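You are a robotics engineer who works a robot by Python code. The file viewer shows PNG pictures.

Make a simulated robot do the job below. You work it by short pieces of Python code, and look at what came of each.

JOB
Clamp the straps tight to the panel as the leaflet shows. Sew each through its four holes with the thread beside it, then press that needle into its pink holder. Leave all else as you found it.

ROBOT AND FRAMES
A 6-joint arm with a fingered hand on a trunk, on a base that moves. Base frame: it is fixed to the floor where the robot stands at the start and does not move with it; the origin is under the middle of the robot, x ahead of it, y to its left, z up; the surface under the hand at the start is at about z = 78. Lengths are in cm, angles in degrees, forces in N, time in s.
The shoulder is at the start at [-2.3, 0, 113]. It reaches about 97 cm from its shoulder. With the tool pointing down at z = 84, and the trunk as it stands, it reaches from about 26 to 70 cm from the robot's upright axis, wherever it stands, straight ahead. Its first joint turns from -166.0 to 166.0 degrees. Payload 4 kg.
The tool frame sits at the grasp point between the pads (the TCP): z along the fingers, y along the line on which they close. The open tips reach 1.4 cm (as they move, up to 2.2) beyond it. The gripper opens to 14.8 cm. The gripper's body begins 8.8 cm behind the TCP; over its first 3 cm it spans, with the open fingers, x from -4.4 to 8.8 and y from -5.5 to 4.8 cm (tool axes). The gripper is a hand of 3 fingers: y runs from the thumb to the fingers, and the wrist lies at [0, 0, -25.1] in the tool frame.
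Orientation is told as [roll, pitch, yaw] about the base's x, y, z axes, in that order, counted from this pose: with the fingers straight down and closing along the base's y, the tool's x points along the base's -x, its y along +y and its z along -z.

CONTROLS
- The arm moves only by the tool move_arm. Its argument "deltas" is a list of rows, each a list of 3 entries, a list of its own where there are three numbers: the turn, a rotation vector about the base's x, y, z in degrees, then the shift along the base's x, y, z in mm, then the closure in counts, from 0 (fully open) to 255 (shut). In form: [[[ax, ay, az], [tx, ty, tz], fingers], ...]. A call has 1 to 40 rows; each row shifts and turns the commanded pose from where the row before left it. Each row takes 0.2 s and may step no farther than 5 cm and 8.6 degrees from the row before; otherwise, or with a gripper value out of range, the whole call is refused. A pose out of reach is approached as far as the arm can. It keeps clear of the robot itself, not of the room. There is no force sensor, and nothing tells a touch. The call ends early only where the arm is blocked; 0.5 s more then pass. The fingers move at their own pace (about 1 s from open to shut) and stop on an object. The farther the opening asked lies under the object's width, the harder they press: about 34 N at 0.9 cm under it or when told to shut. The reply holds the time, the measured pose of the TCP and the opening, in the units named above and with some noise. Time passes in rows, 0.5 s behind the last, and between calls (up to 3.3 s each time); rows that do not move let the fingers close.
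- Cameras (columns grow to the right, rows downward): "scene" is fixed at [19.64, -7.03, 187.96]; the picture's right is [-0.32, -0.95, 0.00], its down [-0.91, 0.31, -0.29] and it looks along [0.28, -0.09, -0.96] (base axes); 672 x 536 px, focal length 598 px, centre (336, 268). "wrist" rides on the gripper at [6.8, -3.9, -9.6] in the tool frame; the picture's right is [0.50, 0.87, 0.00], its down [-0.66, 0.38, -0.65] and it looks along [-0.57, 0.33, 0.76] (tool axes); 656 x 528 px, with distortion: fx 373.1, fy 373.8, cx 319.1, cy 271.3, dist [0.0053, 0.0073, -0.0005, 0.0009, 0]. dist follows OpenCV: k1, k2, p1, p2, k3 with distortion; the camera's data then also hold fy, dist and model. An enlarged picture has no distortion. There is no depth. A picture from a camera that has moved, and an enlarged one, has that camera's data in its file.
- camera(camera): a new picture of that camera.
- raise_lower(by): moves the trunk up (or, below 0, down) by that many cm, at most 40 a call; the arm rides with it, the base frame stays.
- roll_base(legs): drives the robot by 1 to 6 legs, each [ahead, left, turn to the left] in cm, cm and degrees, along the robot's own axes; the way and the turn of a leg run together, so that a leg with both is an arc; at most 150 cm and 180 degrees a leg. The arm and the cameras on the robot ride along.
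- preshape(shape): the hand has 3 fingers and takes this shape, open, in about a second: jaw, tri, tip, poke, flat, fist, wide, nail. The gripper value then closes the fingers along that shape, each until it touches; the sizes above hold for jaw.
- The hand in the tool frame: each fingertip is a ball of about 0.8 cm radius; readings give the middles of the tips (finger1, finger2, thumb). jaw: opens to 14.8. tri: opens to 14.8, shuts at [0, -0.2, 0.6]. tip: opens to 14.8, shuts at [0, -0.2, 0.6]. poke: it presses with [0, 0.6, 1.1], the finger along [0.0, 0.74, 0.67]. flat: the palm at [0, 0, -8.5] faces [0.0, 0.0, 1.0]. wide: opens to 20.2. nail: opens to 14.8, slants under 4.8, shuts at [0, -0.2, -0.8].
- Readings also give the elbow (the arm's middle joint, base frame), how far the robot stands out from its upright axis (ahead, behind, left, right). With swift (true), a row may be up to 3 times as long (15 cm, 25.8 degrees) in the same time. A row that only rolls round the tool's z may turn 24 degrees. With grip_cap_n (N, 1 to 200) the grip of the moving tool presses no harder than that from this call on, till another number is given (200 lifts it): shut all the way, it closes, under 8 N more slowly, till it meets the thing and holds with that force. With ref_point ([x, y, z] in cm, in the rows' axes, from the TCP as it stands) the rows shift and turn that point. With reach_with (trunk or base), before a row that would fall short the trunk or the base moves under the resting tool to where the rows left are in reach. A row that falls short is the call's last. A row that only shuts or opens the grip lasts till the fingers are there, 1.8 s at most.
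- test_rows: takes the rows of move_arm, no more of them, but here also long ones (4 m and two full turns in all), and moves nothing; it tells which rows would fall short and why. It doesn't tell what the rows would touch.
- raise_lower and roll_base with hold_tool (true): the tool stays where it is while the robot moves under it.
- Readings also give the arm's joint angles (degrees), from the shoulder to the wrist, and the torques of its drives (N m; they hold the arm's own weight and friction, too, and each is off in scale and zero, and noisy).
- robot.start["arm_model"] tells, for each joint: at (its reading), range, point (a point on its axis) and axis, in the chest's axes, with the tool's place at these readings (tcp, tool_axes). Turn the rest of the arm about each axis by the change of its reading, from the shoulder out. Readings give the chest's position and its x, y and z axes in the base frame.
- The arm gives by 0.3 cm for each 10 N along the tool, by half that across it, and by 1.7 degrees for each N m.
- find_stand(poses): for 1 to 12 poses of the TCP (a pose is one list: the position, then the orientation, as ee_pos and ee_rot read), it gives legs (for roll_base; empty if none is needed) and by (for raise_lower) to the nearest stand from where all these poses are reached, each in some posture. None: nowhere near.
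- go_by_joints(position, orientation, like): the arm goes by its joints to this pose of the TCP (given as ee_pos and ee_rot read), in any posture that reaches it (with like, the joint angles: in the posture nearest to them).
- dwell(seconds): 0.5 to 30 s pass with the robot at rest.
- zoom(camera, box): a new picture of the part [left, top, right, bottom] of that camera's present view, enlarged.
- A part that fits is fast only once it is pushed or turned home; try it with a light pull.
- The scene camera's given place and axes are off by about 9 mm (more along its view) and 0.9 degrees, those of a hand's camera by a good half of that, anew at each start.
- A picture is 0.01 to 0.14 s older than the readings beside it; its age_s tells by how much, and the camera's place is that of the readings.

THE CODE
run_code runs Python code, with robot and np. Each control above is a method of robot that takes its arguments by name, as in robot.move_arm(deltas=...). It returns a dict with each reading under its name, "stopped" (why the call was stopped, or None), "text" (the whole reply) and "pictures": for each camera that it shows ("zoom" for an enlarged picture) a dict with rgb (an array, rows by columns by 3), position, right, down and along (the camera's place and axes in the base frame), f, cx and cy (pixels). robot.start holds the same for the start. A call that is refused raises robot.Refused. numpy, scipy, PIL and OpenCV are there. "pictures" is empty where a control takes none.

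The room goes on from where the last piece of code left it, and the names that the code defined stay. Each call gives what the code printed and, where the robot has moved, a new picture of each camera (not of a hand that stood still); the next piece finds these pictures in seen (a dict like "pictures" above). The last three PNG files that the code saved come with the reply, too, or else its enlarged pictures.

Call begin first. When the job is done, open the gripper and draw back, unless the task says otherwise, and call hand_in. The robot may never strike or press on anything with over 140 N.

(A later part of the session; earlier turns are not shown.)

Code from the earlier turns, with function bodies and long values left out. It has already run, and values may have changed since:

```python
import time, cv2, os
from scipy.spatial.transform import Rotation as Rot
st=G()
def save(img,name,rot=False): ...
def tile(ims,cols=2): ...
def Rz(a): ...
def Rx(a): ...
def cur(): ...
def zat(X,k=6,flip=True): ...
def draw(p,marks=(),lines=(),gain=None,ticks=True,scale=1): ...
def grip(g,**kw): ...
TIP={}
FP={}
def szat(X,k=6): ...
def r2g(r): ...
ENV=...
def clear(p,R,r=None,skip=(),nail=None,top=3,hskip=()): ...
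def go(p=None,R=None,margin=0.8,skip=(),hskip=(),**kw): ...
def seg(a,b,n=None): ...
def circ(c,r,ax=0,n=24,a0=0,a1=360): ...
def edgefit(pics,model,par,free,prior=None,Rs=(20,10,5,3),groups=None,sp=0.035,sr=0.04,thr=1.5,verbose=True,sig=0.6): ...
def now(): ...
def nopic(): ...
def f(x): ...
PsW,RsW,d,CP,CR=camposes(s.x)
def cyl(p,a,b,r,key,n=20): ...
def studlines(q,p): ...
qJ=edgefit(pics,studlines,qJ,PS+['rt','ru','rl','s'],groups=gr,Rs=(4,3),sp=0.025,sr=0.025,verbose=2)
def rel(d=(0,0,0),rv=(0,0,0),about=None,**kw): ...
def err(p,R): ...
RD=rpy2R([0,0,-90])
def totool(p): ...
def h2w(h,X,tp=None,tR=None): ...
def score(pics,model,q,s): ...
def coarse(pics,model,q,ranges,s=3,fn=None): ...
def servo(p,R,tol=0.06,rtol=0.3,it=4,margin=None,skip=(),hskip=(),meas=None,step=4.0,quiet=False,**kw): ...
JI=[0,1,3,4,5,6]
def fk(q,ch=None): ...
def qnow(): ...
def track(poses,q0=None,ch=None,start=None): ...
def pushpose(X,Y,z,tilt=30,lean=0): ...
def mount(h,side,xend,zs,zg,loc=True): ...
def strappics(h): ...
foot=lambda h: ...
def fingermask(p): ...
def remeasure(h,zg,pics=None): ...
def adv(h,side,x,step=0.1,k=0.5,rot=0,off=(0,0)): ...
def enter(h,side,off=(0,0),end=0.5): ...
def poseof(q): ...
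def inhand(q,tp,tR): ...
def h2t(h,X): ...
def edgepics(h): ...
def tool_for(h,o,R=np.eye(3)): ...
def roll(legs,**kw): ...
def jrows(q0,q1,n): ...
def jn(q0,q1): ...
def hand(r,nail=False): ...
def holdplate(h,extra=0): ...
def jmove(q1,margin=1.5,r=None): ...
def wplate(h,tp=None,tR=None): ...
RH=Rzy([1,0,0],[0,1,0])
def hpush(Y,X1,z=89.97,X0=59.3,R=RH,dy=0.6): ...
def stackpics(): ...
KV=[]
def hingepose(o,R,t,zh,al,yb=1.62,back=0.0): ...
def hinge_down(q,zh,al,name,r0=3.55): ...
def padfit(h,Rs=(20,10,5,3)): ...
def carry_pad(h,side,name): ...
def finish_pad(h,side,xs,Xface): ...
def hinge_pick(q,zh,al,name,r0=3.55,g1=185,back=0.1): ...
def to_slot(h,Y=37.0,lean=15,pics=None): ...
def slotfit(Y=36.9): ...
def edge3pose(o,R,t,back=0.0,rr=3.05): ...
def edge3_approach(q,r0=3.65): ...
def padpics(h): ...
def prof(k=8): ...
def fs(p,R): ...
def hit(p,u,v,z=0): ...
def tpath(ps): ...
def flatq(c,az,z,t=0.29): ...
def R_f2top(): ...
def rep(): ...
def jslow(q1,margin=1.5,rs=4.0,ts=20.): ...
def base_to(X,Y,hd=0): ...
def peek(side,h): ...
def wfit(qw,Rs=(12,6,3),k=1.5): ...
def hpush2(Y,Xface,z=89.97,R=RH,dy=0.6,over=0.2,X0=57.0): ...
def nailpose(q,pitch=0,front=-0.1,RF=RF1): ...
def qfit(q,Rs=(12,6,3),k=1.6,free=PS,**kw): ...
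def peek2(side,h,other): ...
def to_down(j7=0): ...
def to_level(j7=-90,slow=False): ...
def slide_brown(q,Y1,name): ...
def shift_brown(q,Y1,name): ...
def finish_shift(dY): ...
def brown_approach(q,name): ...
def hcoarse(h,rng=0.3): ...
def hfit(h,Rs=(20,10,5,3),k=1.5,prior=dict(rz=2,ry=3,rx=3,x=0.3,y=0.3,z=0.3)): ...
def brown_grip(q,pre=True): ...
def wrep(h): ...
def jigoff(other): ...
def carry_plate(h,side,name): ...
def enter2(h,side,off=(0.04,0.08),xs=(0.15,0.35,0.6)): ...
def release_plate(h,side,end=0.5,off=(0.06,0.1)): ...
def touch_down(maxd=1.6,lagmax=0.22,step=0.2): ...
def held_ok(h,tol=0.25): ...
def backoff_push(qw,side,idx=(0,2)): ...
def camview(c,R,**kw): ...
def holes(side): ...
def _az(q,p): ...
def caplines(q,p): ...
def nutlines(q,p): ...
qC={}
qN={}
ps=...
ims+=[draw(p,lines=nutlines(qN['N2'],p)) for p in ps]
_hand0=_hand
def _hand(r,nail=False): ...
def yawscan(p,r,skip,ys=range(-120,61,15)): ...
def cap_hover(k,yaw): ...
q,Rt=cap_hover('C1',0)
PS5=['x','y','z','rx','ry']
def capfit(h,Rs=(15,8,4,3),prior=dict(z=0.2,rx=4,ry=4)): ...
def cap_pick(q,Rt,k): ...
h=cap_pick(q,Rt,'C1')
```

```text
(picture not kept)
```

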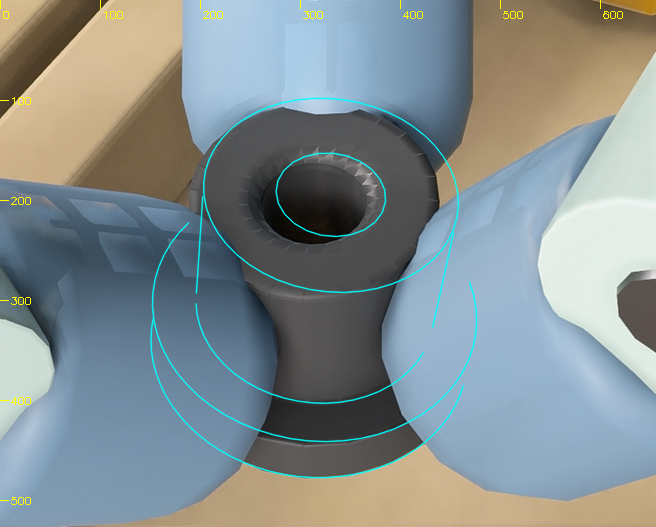

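```python
nopic()
def caplines2(q,p):
    o,R,a=_az(q,p); L=[circ([0,0,-0.03],q['rh'],2,40),circ([0,0,-0.02],q['r1'],2,14,a-30,a+30),circ([0,0,-0.02],q['r1'],2,16,a+80,a+145),circ([0,0,-0.02],q['r1'],2,16,a-145,a-80),
       circ([0,0,-q['h']+q['tf']],q['r2'],2,16,a-28,a+28),circ([0,0,-q['h']],q['r2'],2,20,a-35,a+35),circ([0,0,-q['h']+q['tf']],q['r1'],2,12,a-22,a+22)]
    return [l@R.T+o for l in L]
def capfit(h,Rs=(8,4,3),prior=dict(z=0.15,rx=4,ry=4)):
    p=totool(zat(h2w(h,[0,0,-0.7]),5)); h=dict(h,id='c%f'%time.time()); a=np.arange(-0.16,0.161,0.04)
    h=coarse([p],caplines2,h,dict(x=a,y=a),2)
    h=edgefit([p],caplines2,h,PS5,Rs=Rs,thr=0.6,prior=prior)
    print('top',h2t(h,[0,0,0]).round(2),'bottom',h2t(h,[0,0,-h['h']]).round(2),'tips',st.tips.tolist()); return h,p
h=dict(h,x=0,y=0.05,z=0.0,rx=0,ry=0); h,p=capfit(h); save(draw(p,lines=caplines2(h,p),gain=1.4),'a.png')
```

```text
x=0.120(0.005) y=0.165(0.008) z=0.004(0.012) rx=0.374(0.213) ry=1.846(0.317) | n [130] med [0.8]
top [ 0.17  0.12 -0.  ] bottom [0.18 0.07 1.58] tips [[1.11, 0.76, 0.47], [-1.04, 0.68, 0.5], [0.03, -1.23, 0.52]]
at 2416 s; pictures: z.png, a.png
```

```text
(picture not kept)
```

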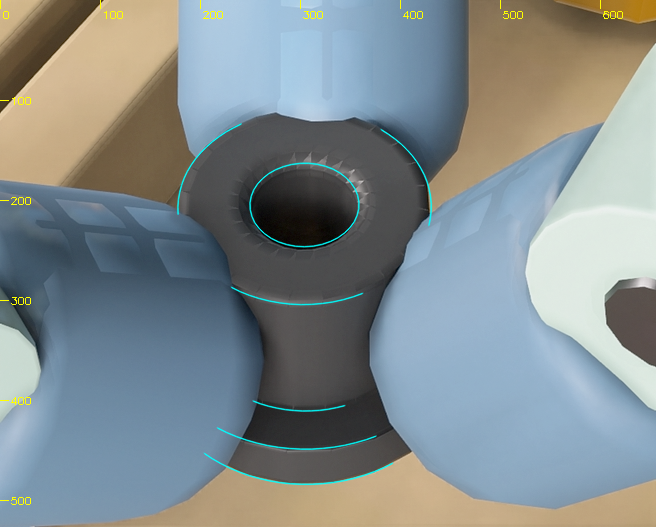

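```python
nopic()
def ax_for(h,P,R0,depth=None):
    b=h2t(h,[0,0,-(depth or h['h'])]); a=b-h2t(h,[0,0,0]); a=R0@a/np.linalg.norm(a); v=np.cross(a,[1,0,0]); Rt=Rot.from_rotvec(v/np.linalg.norm(v)*np.arcsin(np.linalg.norm(v))).as_matrix()@R0
    return np.array(P)-Rt@b,Rt
RCT=Rx(210)@RH   # camera on top
print(RCT@CP,(Rx(150)@RH)@CP)
st.held=np.array([[0.1,0.1,1.0,0.6]])
rel([0,0,15],step=3); to_level(30,slow=True)
R0c=Rx(150)@RH
pt,Rt=ax_for(h,TIP['RL']+[-2.5,0,0],R0c); print(clear(pt+[3.8,0,0],Rt,1.3,top=6)); track([(pt+[-3,0,6],Rt),(pt,Rt),(pt+[3.9,0,0],Rt)])
go(pt+[-3,0,6],Rt,quiet=True,step=3); servo(pt,Rt,tol=0.08,margin=0.5,step=1.5,it=3); h,p=capfit(h)
p2=zat(TIP['RL']+[0,0,2],3); save(tile([draw(p,lines=caplines2(h,p),gain=1.4),draw(p2,lines=studlines(dict(qJ,use=['RU','RL'],len=1.3),p2))]),'a.png')
```

```text
[-9.195 -0.337  7.462] [-9.195  6.294  4.023]
t 2426.9 W [ 42.5    6.8  104.67] [  13.9    9.4 -122.2] w 1.29 J [0, 5, 119, 0, 32, 36]
t 2431.1 W [ 53.9    7.29 103.56] [ 84.9  30.  -90.5] w 1.41 J [0, 32, 135, 0, -80, 30]
[(-0.74, 'studRL', 'held'), (0.04, 'BR', 'thtip'), (0.79, 'RR', 'thtip'), (1.04, 'SR', 'thtip'), (1.39, 'GR', 'thtip'), (1.39, 'PJ', 'thtip')]
  q [ 23.  54. 122. -18. -94.  62.] min|j6| 83  limit margin 13  minJ2 35 err 0.00
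  q [ 21.  64. 111. -17. -93.  62.] min|j6| 93  limit margin 21  minJ2 57 err 0.00
  q [ 19.  65. 104. -15. -87.  63.] min|j6| 87  limit margin 25  minJ2 64 err 0.00
servo 2 at [56.97 -9.34 87.26] err [0.04 0.01 0.01] [0.16 0.05 0.07] w 1.34
x=0.164(0.004) y=0.146(0.008) z=-0.053(0.012) rx=0.047(0.205) ry=3.801(0.265) | n [129] med [0.5]
top [0.15 0.16 0.05] bottom [0.15 0.06 1.63] tips [[1.21, 0.74, 0.49], [-0.91, 0.63, 0.46], [0.03, -1.23, 0.52]]
at 2438 s; pictures: scene, wrist, z.png, a.png
```

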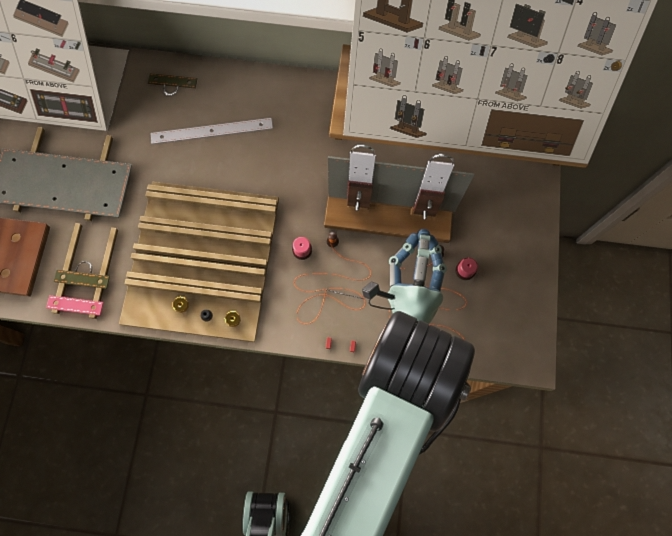

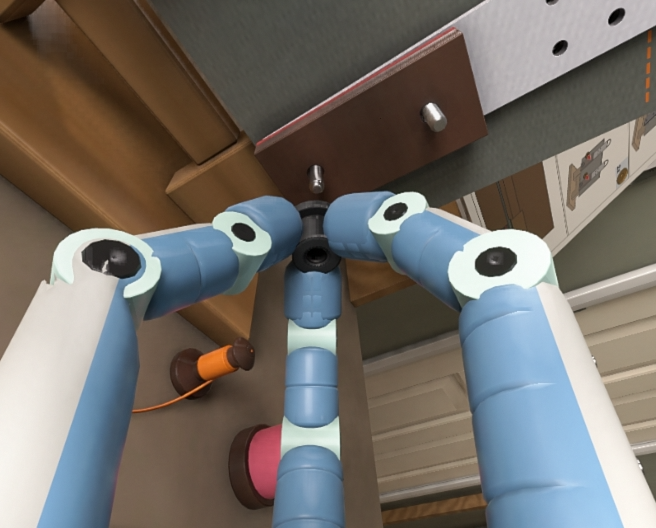

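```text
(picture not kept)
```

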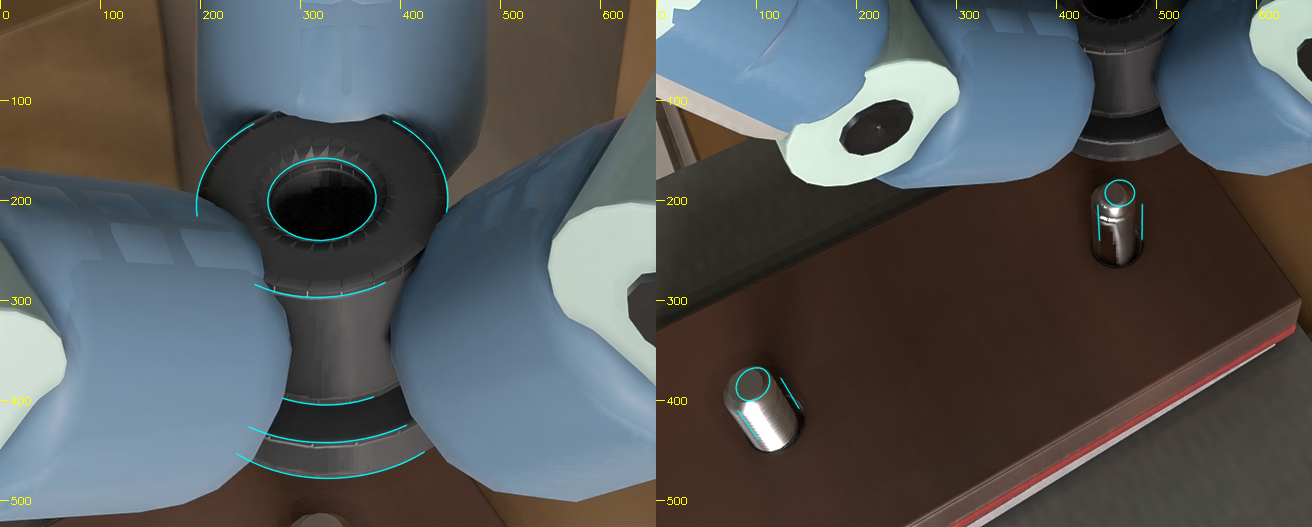

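```python
nopic()
h=dict(h,ry=2.8,x=0.15)
def tq(): return np.array(st.last['joint torques'])[JI]
def force(T0):
    t,Rt,P,Ax=fk(qnow()); J=np.cross(Ax,(t-P)/100)[:3]; return -np.linalg.solve(J,(tq()-T0)[:3])   # force on the tool
def axerr(h,P): return h2w(h,[0,0,-h['h']])-P
def axadv(h,P,x,off=(0,0.08),k=0.6,step=0.1,Rt=None,rot=0.4):
    e=axerr(h,P)-np.r_[0,off]; rv=err(st.tp,Rt)[1]*rot if Rt is not None else np.zeros(3)
    rel([x-e[0],-k*e[1],-k*e[2]],rv,about=h2w(h,[0,0,-h['h']]),step=step); now(); e=axerr(h,P)-np.r_[0,off]; return e
P=TIP['RL']; pt,Rt=ax_for(h,P,R0c)
print(axadv(h,P,-0.9,step=0.4,Rt=Rt,rot=0.8))
for i in range(5):
    e=axadv(h,P,-0.15,Rt=Rt,step=0.2); print(e)
    if max(abs(e[1:]))<0.06 and e[0]>-0.3: break
T0=tq(); c0=cur()[0][0]-st.tp[0]
for x in(0.1,0.3,0.55,0.8):
    e=axadv(h,P,x,k=0.4); h2,p=capfit(h); print(e.round(2),'lag %.2f'%(cur()[0][0]-st.tp[0]-c0),force(T0).round(0))
    if h2t(h2,[0,0,0])[2]<h2t(h,[0,0,0])[2]-0.2 or cur()[0][0]-st.tp[0]-c0>0.35: break
save(tile([draw(p,lines=caplines2(h2,p),gain=1.4),draw(szat(P,10))]),'a.png')
```

```text
[-0.898  0.1   -0.064]
[0.014 0.014 0.007]
x=0.164(0.005) y=0.126(0.010) z=-0.090(0.015) rx=-0.277(0.263) ry=3.981(0.298) | n [127] med [0.8]
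top [0.13 0.16 0.09] bottom [0.13 0.05 1.67] tips [[1.1, 0.73, 0.52], [-1.09, 0.54, 0.47], [0.03, -1.23, 0.52]]
[0.01 0.01 0.01] lag 0.09 [-4.  1.  2.]
x=0.168(0.005) y=0.127(0.009) z=-0.078(0.014) rx=-0.630(0.213) ry=3.820(0.259) | n [131] med [0.6]
top [0.13 0.17 0.08] bottom [0.12 0.06 1.65] tips [[1.1, 0.73, 0.52], [-1.09, 0.54, 0.47], [0.03, -1.23, 0.52]]
[0.22 0.01 0.06] lag 0.16 [-3.  1.  1.]
x=0.214(0.005) y=0.071(0.008) z=-0.220(0.012) rx=0.344(0.222) ry=5.367(0.291) | n [129] med [0.5]
top [0.07 0.21 0.22] bottom [0.09 0.07 1.79] tips [[1.2, 0.72, 0.54], [-1.03, 0.61, 0.5], [0.04, -1.14, 0.37]]
[ 0.52 -0.16 -0.07] lag 0.19 [-6.  2.  6.]
x=0.119(0.005) y=0.194(0.008) z=0.004(0.013) rx=-0.789(0.232) ry=4.391(0.271) | n [128] med [0.7]
top [ 0.19  0.12 -0.  ] bottom [ 0.18 -0.    1.57] tips [[1.14, 0.61, 0.52], [-1.03, 0.61, 0.5], [-0.03, -1.15, 0.4]]
[ 0.82 -0.11 -0.01] lag 0.17 [-3.  1.  2.]
at 2455 s; pictures: scene, wrist, z.png, a.png
```

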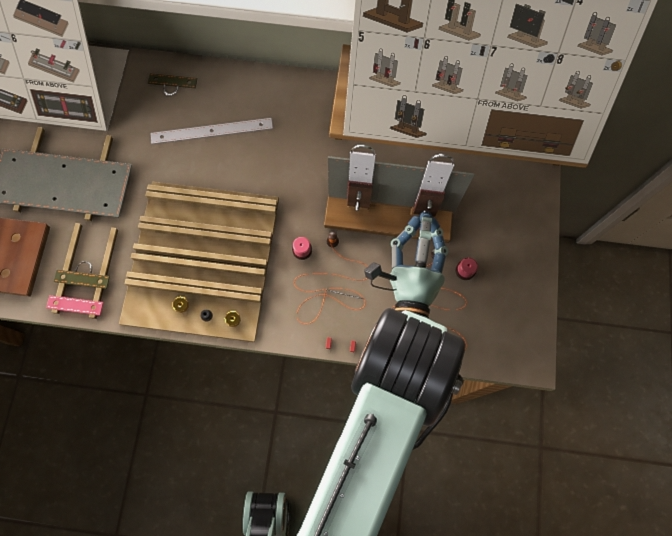

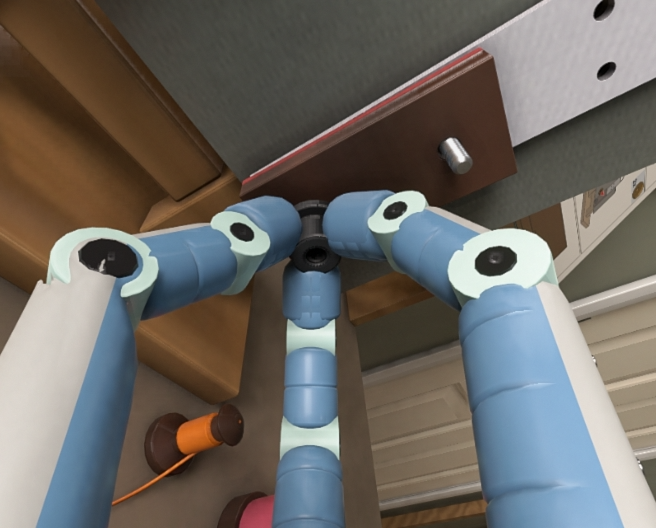

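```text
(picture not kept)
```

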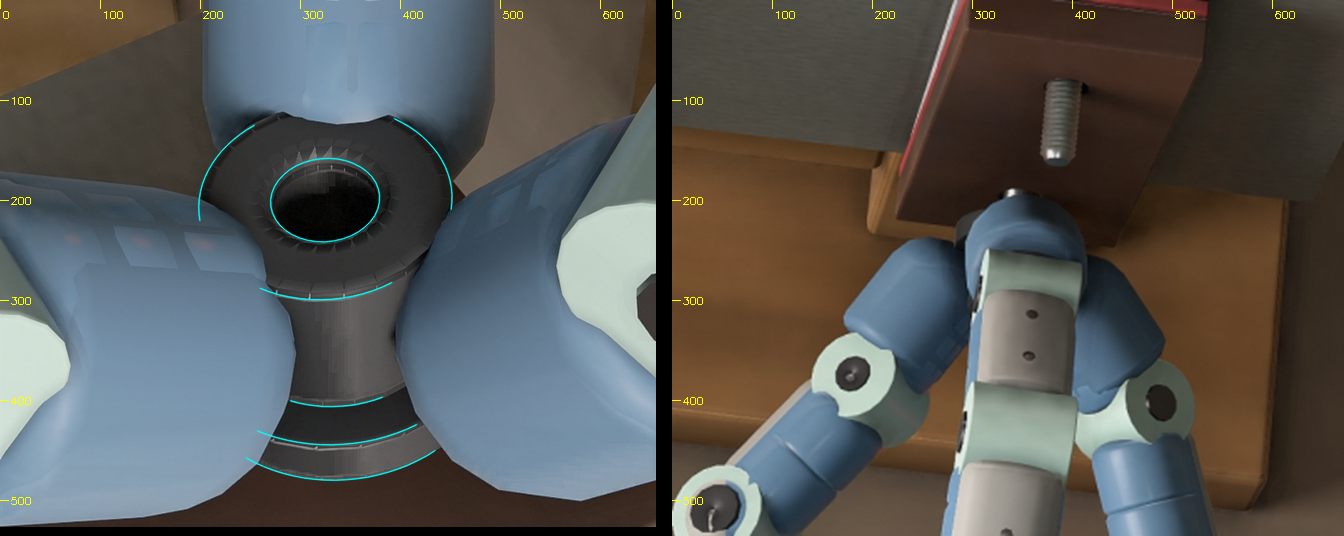

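```python
nopic()
def press(T0,c0,fmax=22,n=10,step=0.15,lagmax=1.0,P=None,h=None,axis=0):
    for i in range(n):
        d=np.zeros(3); d[axis]=step if axis==0 else -step
        rel(d,step=step); now(); F=force(T0); lag=cur()[0][0]-st.tp[0]-c0
        print('tp',st.tp.round(2),'lag %.2f'%lag,F.round(0),st.tips[:,2], '' if P is None else axerr(h,P).round(2))
        if -F[0]>fmax or lag>lagmax: break
rel([0,0.06,0],step=0.1); press(T0,c0,fmax=18,P=P,h=h)
h2,p=capfit(h); save(tile([draw(p,lines=caplines2(h2,p),gain=1.4),draw(szat(P,10))]),'a.png')
```

```text
tp [60.39 -9.32 87.36] lag 0.21 [-4.  1.  1.] [0.53 0.5  0.4 ] [ 0.93 -0.02  0.09]
tp [60.53 -9.27 87.38] lag 0.22 [-2.  1.  1.] [0.53 0.5  0.4 ] [1.07 0.02 0.11]
tp [60.61 -9.27 87.31] lag 0.29 [-2.  1. -0.] [0.53 0.5  0.4 ] [1.15 0.03 0.04]
tp [60.78 -9.33 87.34] lag 0.27 [-4.  0.  1.] [0.53 0.5  0.4 ] [ 1.32 -0.03  0.07]
tp [60.75 -9.34 87.36] lag 0.45 [-7.  1.  0.] [0.51 0.5  0.4 ] [ 1.29 -0.04  0.1 ]
tp [60.78 -9.32 87.37] lag 0.57 [-11.   1.   1.] [0.38 0.55 0.4 ] [ 1.32 -0.03  0.11]
tp [60.83 -9.33 87.36] lag 0.67 [-11.   0.  -0.] [0.38 0.55 0.4 ] [ 1.37 -0.04  0.1 ]
tp [60.83 -9.33 87.36] lag 0.82 [-11.   0.  -1.] [0.38 0.55 0.4 ] [ 1.38 -0.04  0.1 ]
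tp [60.82 -9.32 87.37] lag 0.98 [-17.  -0.   0.] [0.41 0.47 0.4 ] [ 1.36 -0.03  0.1 ]
tp [60.82 -9.32 87.37] lag 1.12 [-18.  -1.  -1.] [0.41 0.43 0.4 ] [ 1.37 -0.03  0.1 ]
x=0.188(0.004) y=0.051(0.008) z=-0.145(0.012) rx=0.658(0.218) ry=3.604(0.291) | n [130] med [0.5]
top [0.05 0.19 0.15] bottom [0.08 0.09 1.72] tips [[1.22, 0.76, 0.41], [-1.01, 0.66, 0.43], [-0.03, -1.15, 0.4]]
at 2475 s; pictures: scene, wrist, z.png, a.png
```

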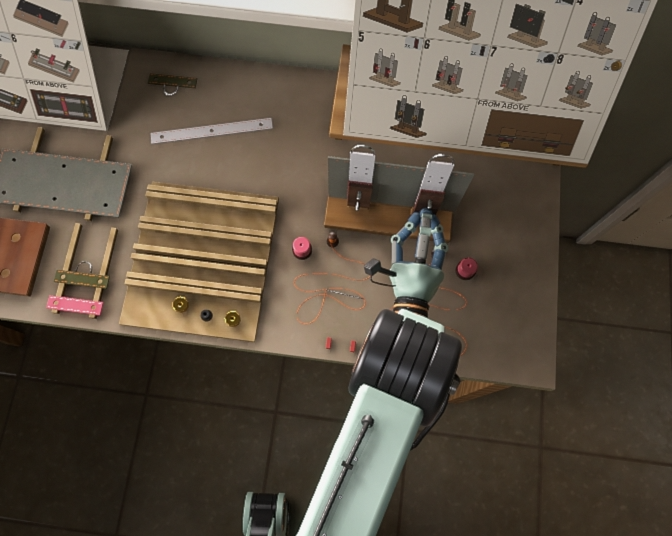

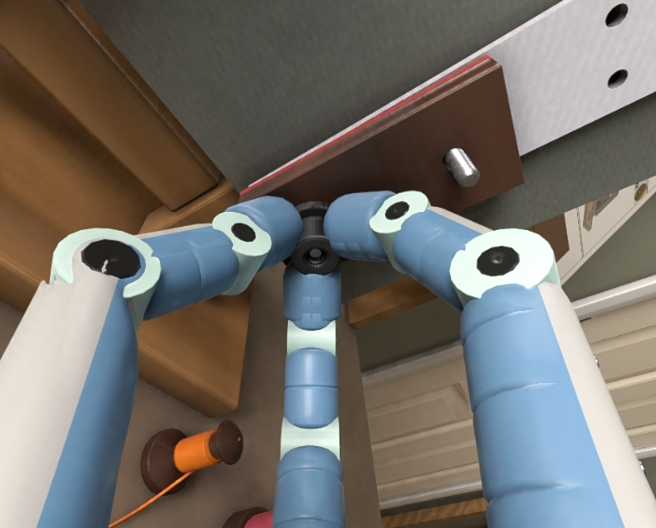

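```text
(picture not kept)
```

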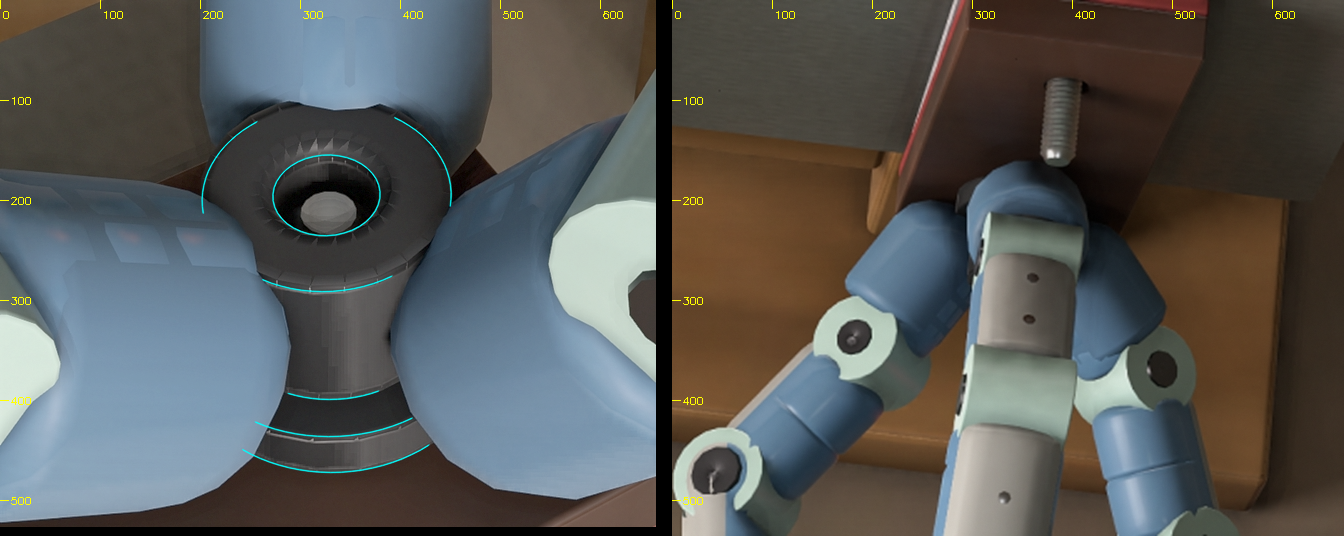

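```python
nopic()
rel([-0.8,0,0],step=0.2); now(); print(st.tp.round(2),'lag %.2f'%(cur()[0][0]-st.tp[0]-c0),force(T0).round(0))
ims=[]
for i in range(4):
    rel([-0.15,0,0],step=0.15); now(); print(st.tp.round(2),'lag %.2f'%(cur()[0][0]-st.tp[0]-c0),force(T0).round(0),st.tips[:,2]); ims.append(draw(zat(P,8),gain=1.4))
save(tile(ims),'a.png')
```

```text
[60.82 -9.28 87.32] lag 0.33 [-4. -1. -1.]
[60.81 -9.28 87.32] lag 0.19 [-3. -0. -1.] [0.53 0.45 0.4 ]
[60.71 -9.21 87.29] lag 0.14 [-3.  0.  5.] [0.53 0.45 0.4 ]
[60.72 -9.22 87.31] lag -0.02 [-2. -1.  4.] [0.53 0.45 0.4 ]
[60.7  -9.25 87.36] lag -0.16 [ 1. -0.  2.] [0.53 0.45 0.4 ]
at 2485 s; pictures: scene, wrist, z.png, a.png
```

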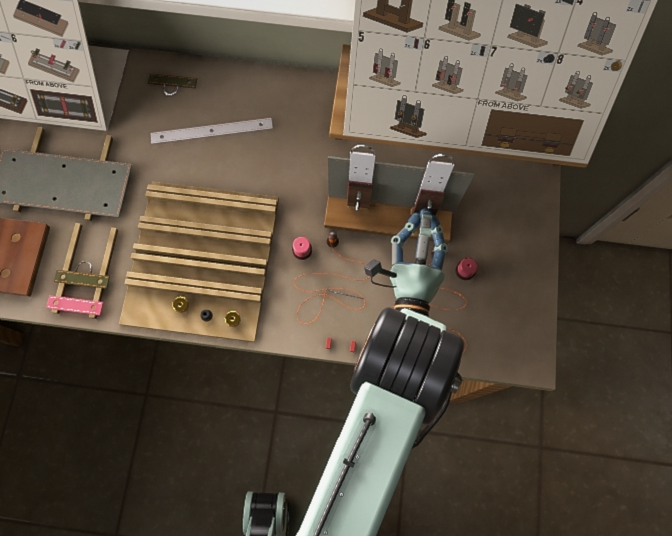

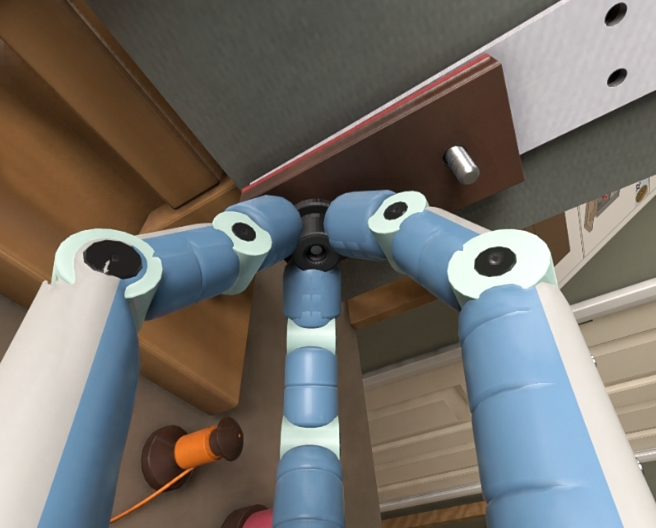

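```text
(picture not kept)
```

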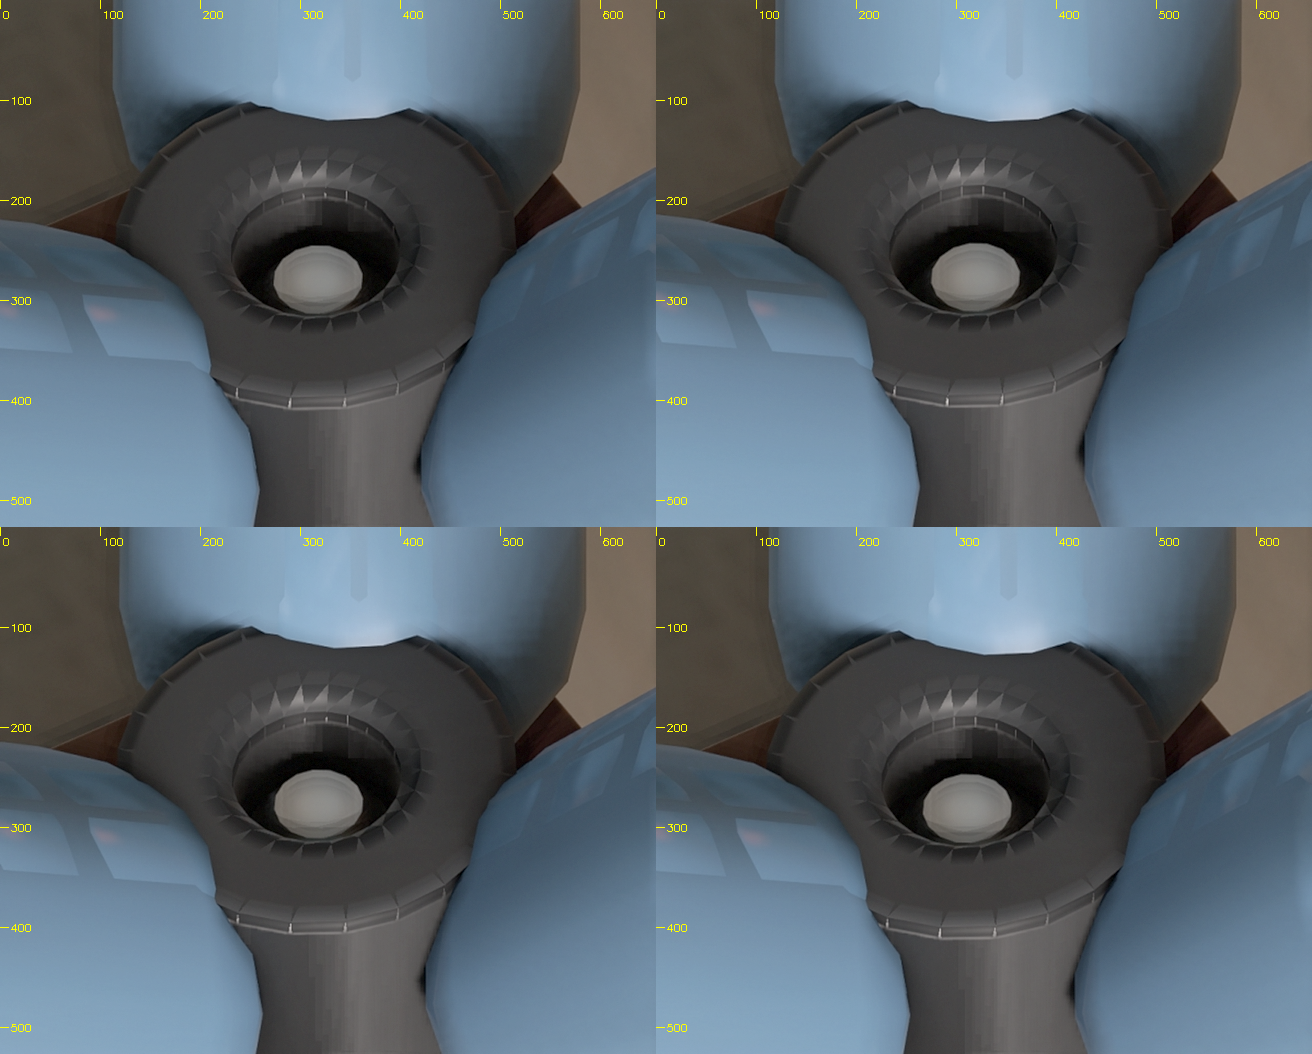

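```python
nopic()
rel([-0.15,0,0],step=0.15); now(); print(st.tp.round(2),'lag %.2f'%(cur()[0][0]-st.tp[0]-c0),force(T0).round(0)); a=zat(P,8)
rel([0.45,0,0],step=0.15); now(); print(st.tp.round(2),'lag %.2f'%(cur()[0][0]-st.tp[0]-c0),force(T0).round(0))
grip(200,grip_cap_n=15); robot.dwell(seconds=0.7); now(); print(st.tips.tolist()); st.held=None
rel([-3.5,0,0],step=0.7); now(); b=zat(P+[0.8,0,0],6)
rel([-3,6,8],step=3); now()
save(tile([draw(a,gain=1.4),draw(b,gain=1.6),draw(szat(P+[1,0,0],14),gain=1.6)]),'a.png')
```

```text
[60.65 -9.38 87.28] lag -0.26 [ 3. -1.  2.]
[60.66 -9.29 87.3 ] lag 0.19 [-5. -1.  0.]
[[1.99, 1.21, 0.63], [-2.15, 1.18, 0.51], [0.0, -2.45, 0.49]]
at 2498 s; pictures: scene, wrist, z.png, a.png
```

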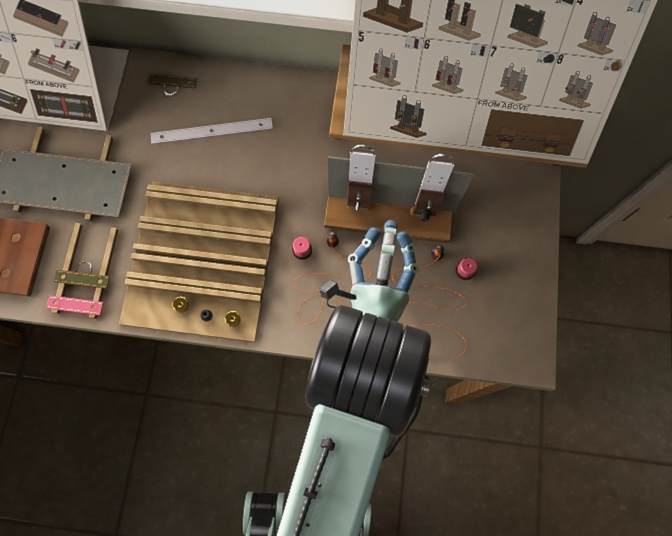

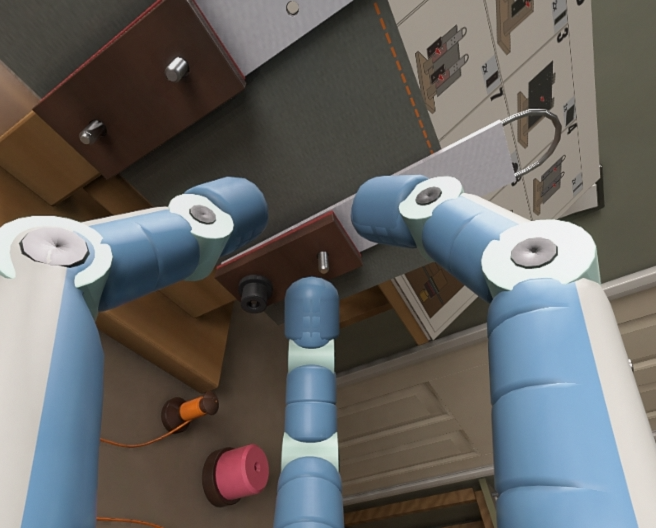

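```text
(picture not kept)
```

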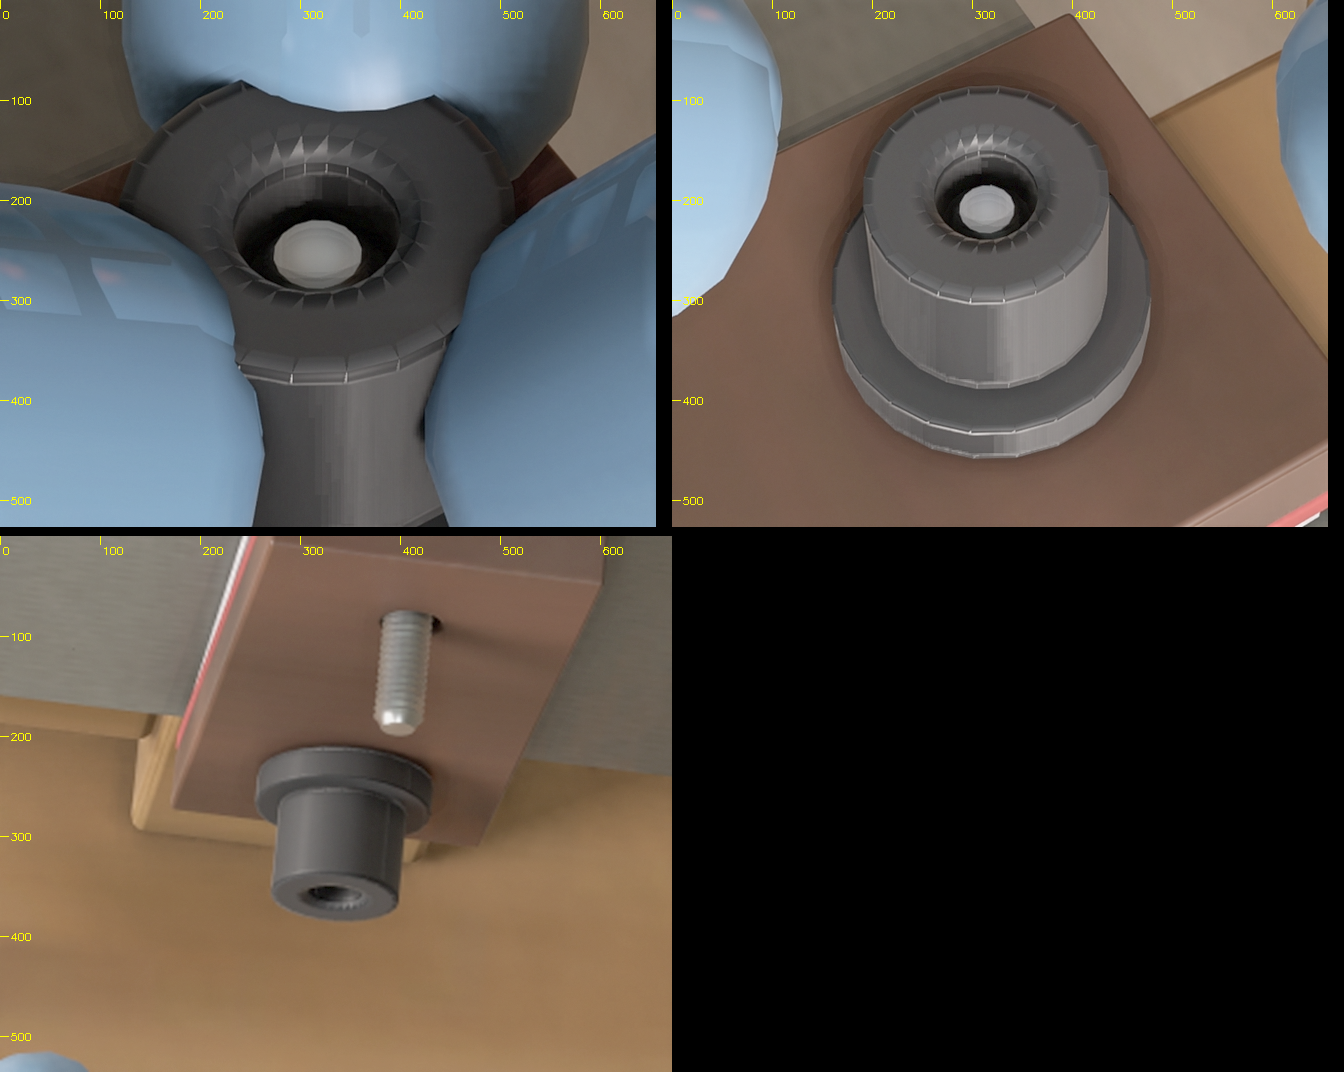

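```python
nopic()
ENV['capR']=(np.array([60.8,-10.45,86.4]),np.array([62.5,-8.25,88.6]))
to_down(0); q,Rt=cap_hover('C2',-18)
def cap_pick(q,Rt,k):
    pt=np.array([q['x'],q['y'],q['z']+0.25]); servo(pt+[0,0,1.3],Rt,tol=0.06,it=2,step=0.5); servo(pt,Rt,tol=0.06,it=3,step=0.4)
    grip(240,grip_cap_n=10); robot.dwell(seconds=0.7); now(); h=inhand(q,st.tp,st.tR)
    rel([0,0,3],step=0.6); now(); h,p=capfit(h); save(draw(p,lines=caplines2(h,p),gain=1.4),'b.png'); ENV.pop(k); return h
h=cap_pick(q,Rt,'C2')
```

```text
t 2504.7 W [ 54.76   7.39 104.19] [ 83.4  61.5 -93.6] w 3.31 J [0, 32, 134, 0, -80, 62]
t 2507.6 W [ 42.94   6.57 105.21] [  15.7    9.5 -117.7] w 3.31 J [1, 5, 119, 1, 31, 30]
t 2509.4 W [ 36.45   6.84 101.56] [  0.9  -0.1 -87.6] w 3.31 J [0, 8, 119, 0, 45, 0]
servo 3 at [40.53 27.65 82.83] err [0.   0.01 0.02] [-0.06 -0.03  0.09] w 2.36
x=40.537(0.001) y=27.634(0.006) z=80.400(0.011) | n [196] med [0.4]
[[1.7, 0.99, 0.61], [-1.75, 0.91, 0.61], [0.05, -1.98, 0.6]]
servo 2 at [40.52 27.55 81.95] err [ 0.02  0.08 -0.  ] [-0.04 -0.11  0.1 ] w 2.36
servo 3 at [40.51 27.71 80.63] err [ 0.02 -0.08  0.02] [-0.14  0.41 -0.54] w 2.36
x=0.196(0.005) y=-0.183(0.009) z=-0.324(0.013) rx=1.774(0.165) ry=-0.199(0.334) | n [122] med [0.4]
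top [-0.18  0.2   0.32] bottom [-0.14  0.18  1.9 ] tips [[1.15, 0.6, 0.47], [-1.27, 0.69, 0.42], [0.09, -1.23, 0.52]]
at 2531 s; pictures: scene, wrist, z.png, a.png, b.png
```

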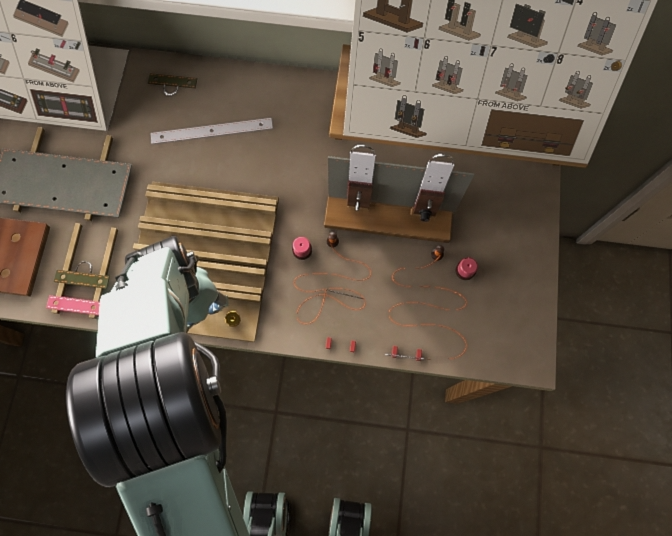

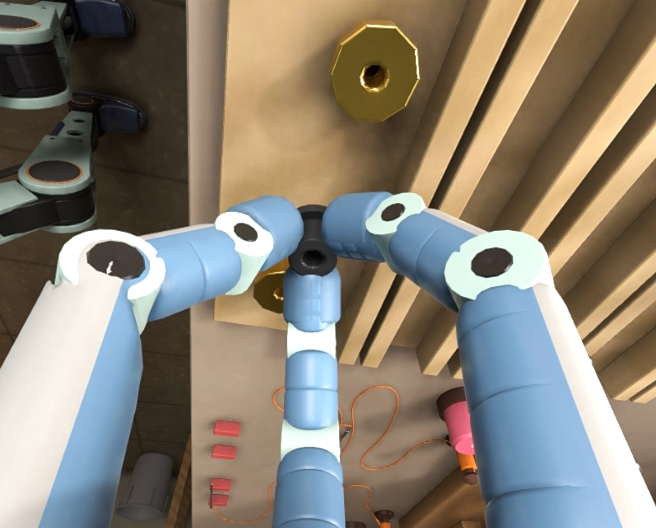

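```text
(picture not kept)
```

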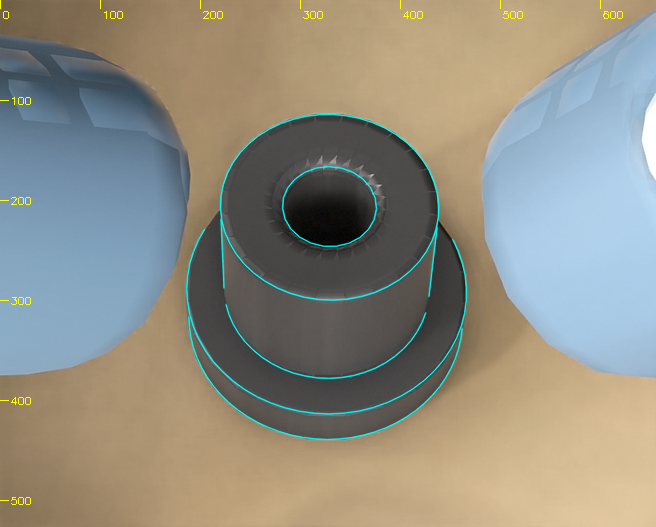

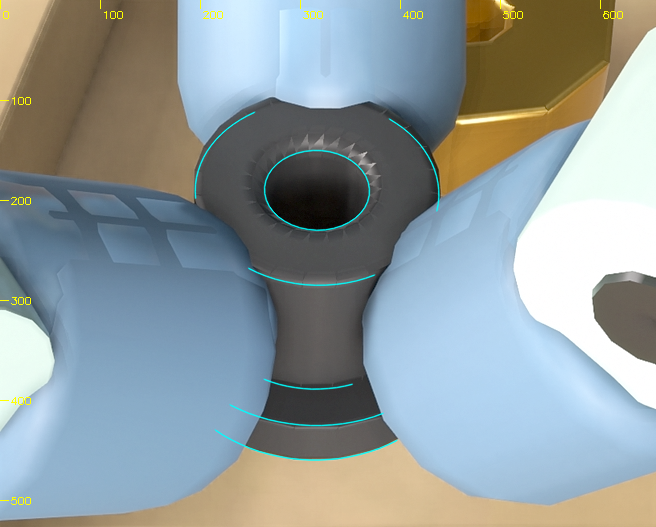

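```python
nopic()
h=dict(h,z=-0.23,x=0.16,y=-0.11); h,p=capfit(h,prior=dict(z=0.01,rx=2,ry=2))
st.held=np.array([[0.0,0.1,1.2,0.6]]); rel([0,0,15],step=3); to_level(30,slow=True)
P=TIP['LL']; pt,Rt=ax_for(h,P+[-2.5,0,0],R0c)
go(pt+[-3,0,6],Rt,quiet=True,step=3); servo(pt,Rt,tol=0.08,margin=0.5,step=1.5,it=3); h,p=capfit(h,prior=dict(z=0.01,rx=2,ry=2))
p2=zat(P+[0,0,2],3); im2=draw(p2,lines=studlines(dict(qJ,use=['LU','LL'],len=1.3),p2))
pt,Rt=ax_for(h,P,R0c); print(axadv(h,P,-0.9,step=0.4,Rt=Rt,rot=0.8))
for i in range(5):
    e=axadv(h,P,-0.15,Rt=Rt,step=0.2); print(e)
    if max(abs(e[1:]))<0.06 and e[0]>-0.3: break
T0=tq(); c0=cur()[0][0]-st.tp[0]
for x in(0.1,0.3,0.55,0.8):
    e=axadv(h,P,x,k=0.4); print(e.round(2),'lag %.2f'%(cur()[0][0]-st.tp[0]-c0),force(T0).round(0))
    if cur()[0][0]-st.tp[0]-c0>0.35: break
h2,p=capfit(h); save(tile([draw(p,lines=caplines2(h2,p),gain=1.4),draw(szat(P,10)),im2]),'a.png')
```

```text
x=0.169(0.003) y=-0.130(0.006) z=-0.243(0.009) rx=1.492(0.185) ry=-1.100(0.373) | n [121] med [0.7]
top [-0.13  0.17  0.24] bottom [-0.09  0.18  1.82] tips [[1.15, 0.6, 0.47], [-1.27, 0.69, 0.42], [0.09, -1.23, 0.52]]
t 2541.3 W [ 42.09   7.11 104.65] [  13.2    9.9 -125.4] w 1.3 J [0, 5, 119, -1, 32, 40]
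t 2545.7 W [ 53.96   7.01 103.71] [ 84.7  30.  -90.6] w 1.31 J [0, 32, 135, 0, -79, 30]
servo 3 at [56.77  2.95 87.58] err [-0.01 -0.09 -0.08] [-0.21 -0.15  0.12] w 1.29
x=0.183(0.003) y=-0.124(0.006) z=-0.248(0.009) rx=-0.003(0.179) ry=-1.618(0.389) | n [126] med [0.8]
top [-0.12  0.18  0.25] bottom [-0.12  0.22  1.83] tips [[1.16, 0.53, 0.58], [-1.27, 0.69, 0.42], [0.09, -1.23, 0.52]]
[-0.809 -0.152 -0.021]
[-0.204  0.086 -0.011]
[-0.112 -0.159  0.031]
[-0.08   0.016 -0.053]
[ 0.11 -0.01  0.03] lag -0.01 [-0. -0. -0.]
[ 0.21  0.12 -0.  ] lag 0.08 [-1. -0.  0.]
[ 0.49 -0.   -0.14] lag 0.14 [-0.  0. -0.]
[ 0.84  0.05 -0.05] lag 0.10 [ 2. -1. -1.]
x=0.203(0.006) y=-0.150(0.010) z=-0.288(0.015) rx=-0.043(0.194) ry=-1.502(0.380) | n [125] med [0.6]
top [-0.15  0.2   0.29] bottom [-0.15  0.23  1.87] tips [[1.07, 0.64, 0.49], [-1.27, 0.69, 0.42], [-0.01, -1.2, 0.41]]
at 2570 s; pictures: scene, wrist, z.png, a.png
```

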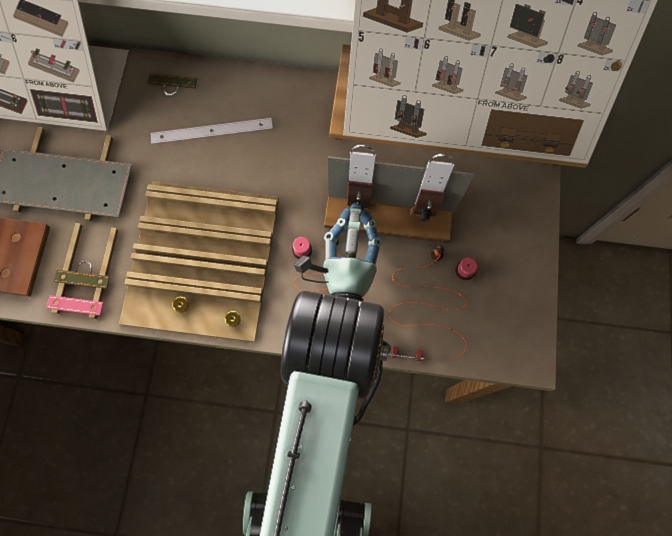

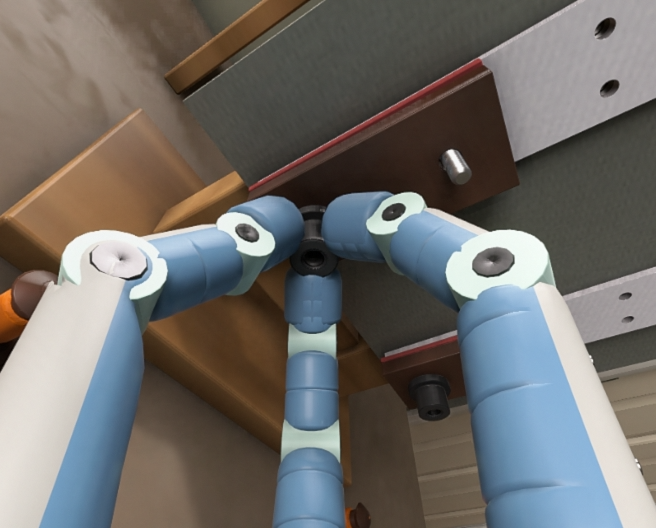

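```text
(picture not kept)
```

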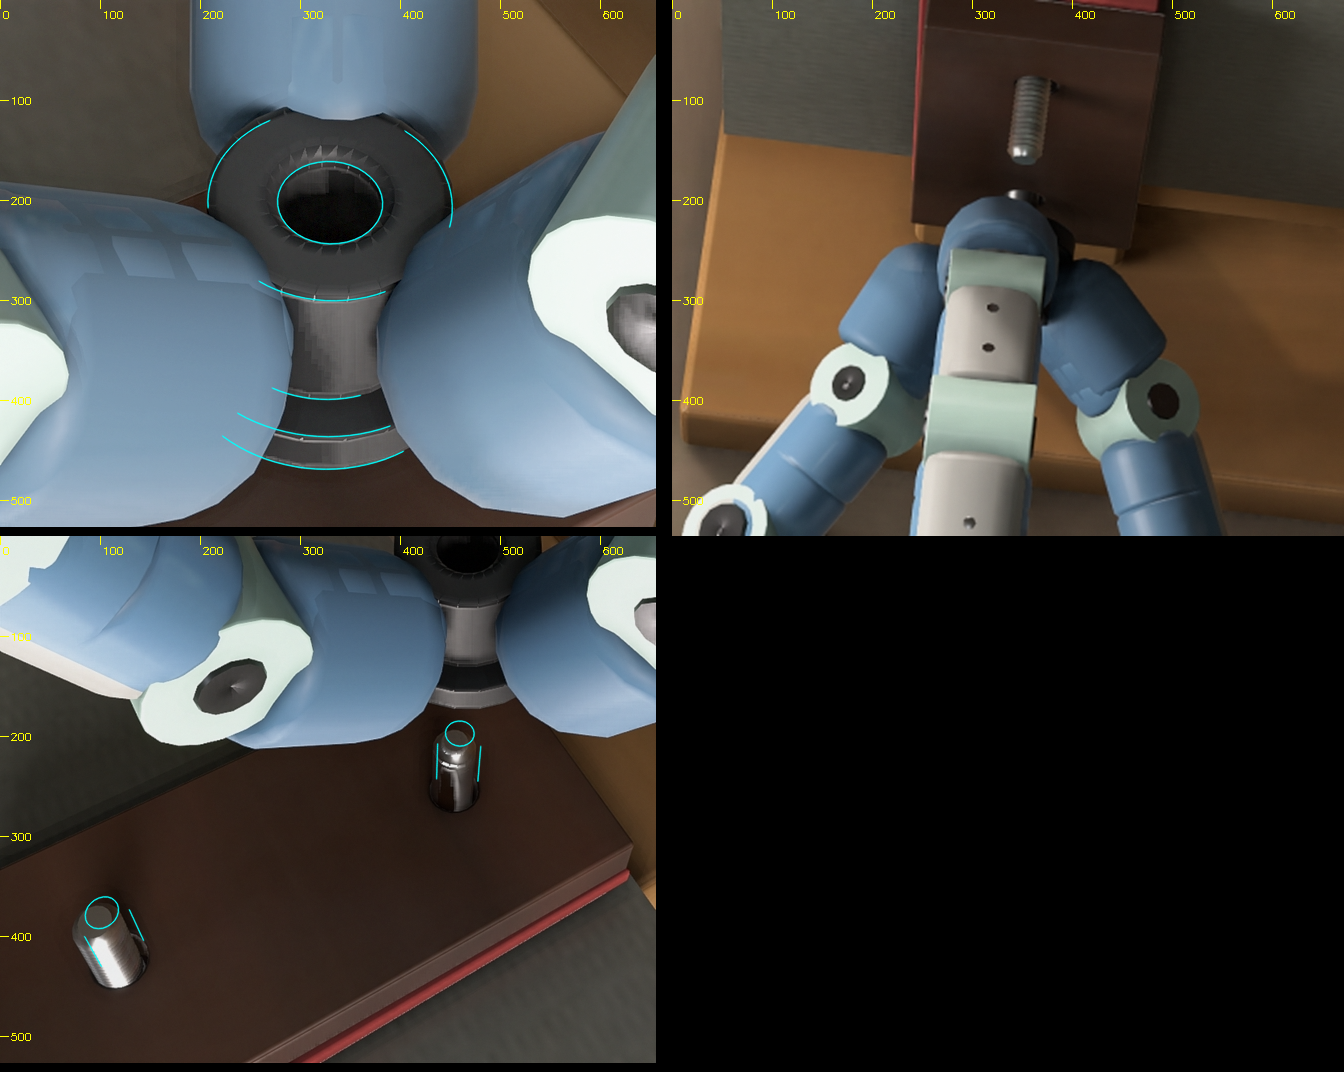

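```python
nopic()
press(T0,c0,fmax=18,P=P,h=h,n=14,lagmax=1.15); a=zat(P,8)
lag=cur()[0][0]-st.tp[0]-c0; rel([-lag+0.1,0,0],step=0.2); now()
for i in range(3):
    rel([-0.17,0,0],step=0.17); now(); print(st.tp.round(2),'lag %.2f'%(cur()[0][0]-st.tp[0]-c0),force(T0).round(0))
b=zat(P,8); save(tile([draw(a,gain=1.4),draw(b,gain=1.4)]),'a.png')
```

```text
tp [60.22  2.81 87.51] lag 0.12 [ 1. -1. -1.] [0.52 0.42 0.41] [ 0.96 -0.04  0.03]
tp [60.31  2.88 87.51] lag 0.18 [ 1. -1. -1.] [0.52 0.42 0.47] [1.06 0.03 0.02]
tp [60.68  2.91 87.55] lag -0.04 [-1. -1. -1.] [0.52 0.42 0.46] [1.43 0.06 0.06]
tp [60.82  2.89 87.55] lag -0.03 [ 0. -0. -2.] [0.52 0.42 0.47] [1.57 0.03 0.07]
tp [60.79  2.84 87.5 ] lag 0.15 [ 1. -0. -4.] [0.45 0.42 0.52] [ 1.54 -0.02  0.02]
tp [60.81  2.85 87.49] lag 0.28 [-1. -0. -4.] [0.45 0.42 0.46] [ 1.56 -0.    0.01]
tp [60.85  2.84 87.51] lag 0.39 [-7. -1. -1.] [0.41 0.39 0.53] [ 1.6  -0.02  0.03]
tp [60.87  2.83 87.49] lag 0.52 [-8. -0. -3.] [0.44 0.39 0.53] [ 1.62 -0.03  0.01]
tp [60.89  2.8  87.49] lag 0.65 [-9.  0. -4.] [0.43 0.39 0.53] [ 1.64 -0.06  0.01]
tp [60.81  2.76 87.52] lag 0.88 [-13.  -2.  -3.] [0.43 0.39 0.46] [ 1.56 -0.1   0.03]
tp [60.82  2.73 87.53] lag 1.02 [-12.  -0.  -4.] [0.43 0.39 0.46] [ 1.57 -0.13  0.04]
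tp [60.95  2.75 87.52] lag 1.04 [-18.  -0.  -0.] [0.43 0.39 0.46] [ 1.7  -0.11  0.04]
tp [60.94  2.75 87.55] lag 1.20 [-17.  -0.  -5.] [0.43 0.39 0.46] [ 1.69 -0.12  0.06]
[60.75  2.75 87.48] lag 0.12 [ 1. -0. -0.]
[60.73  2.75 87.56] lag -0.03 [ 3. -1. -0.]
[60.67  2.81 87.53] lag -0.14 [ 2. -0.  4.]
at 2599 s; pictures: scene, wrist, z.png, a.png
```

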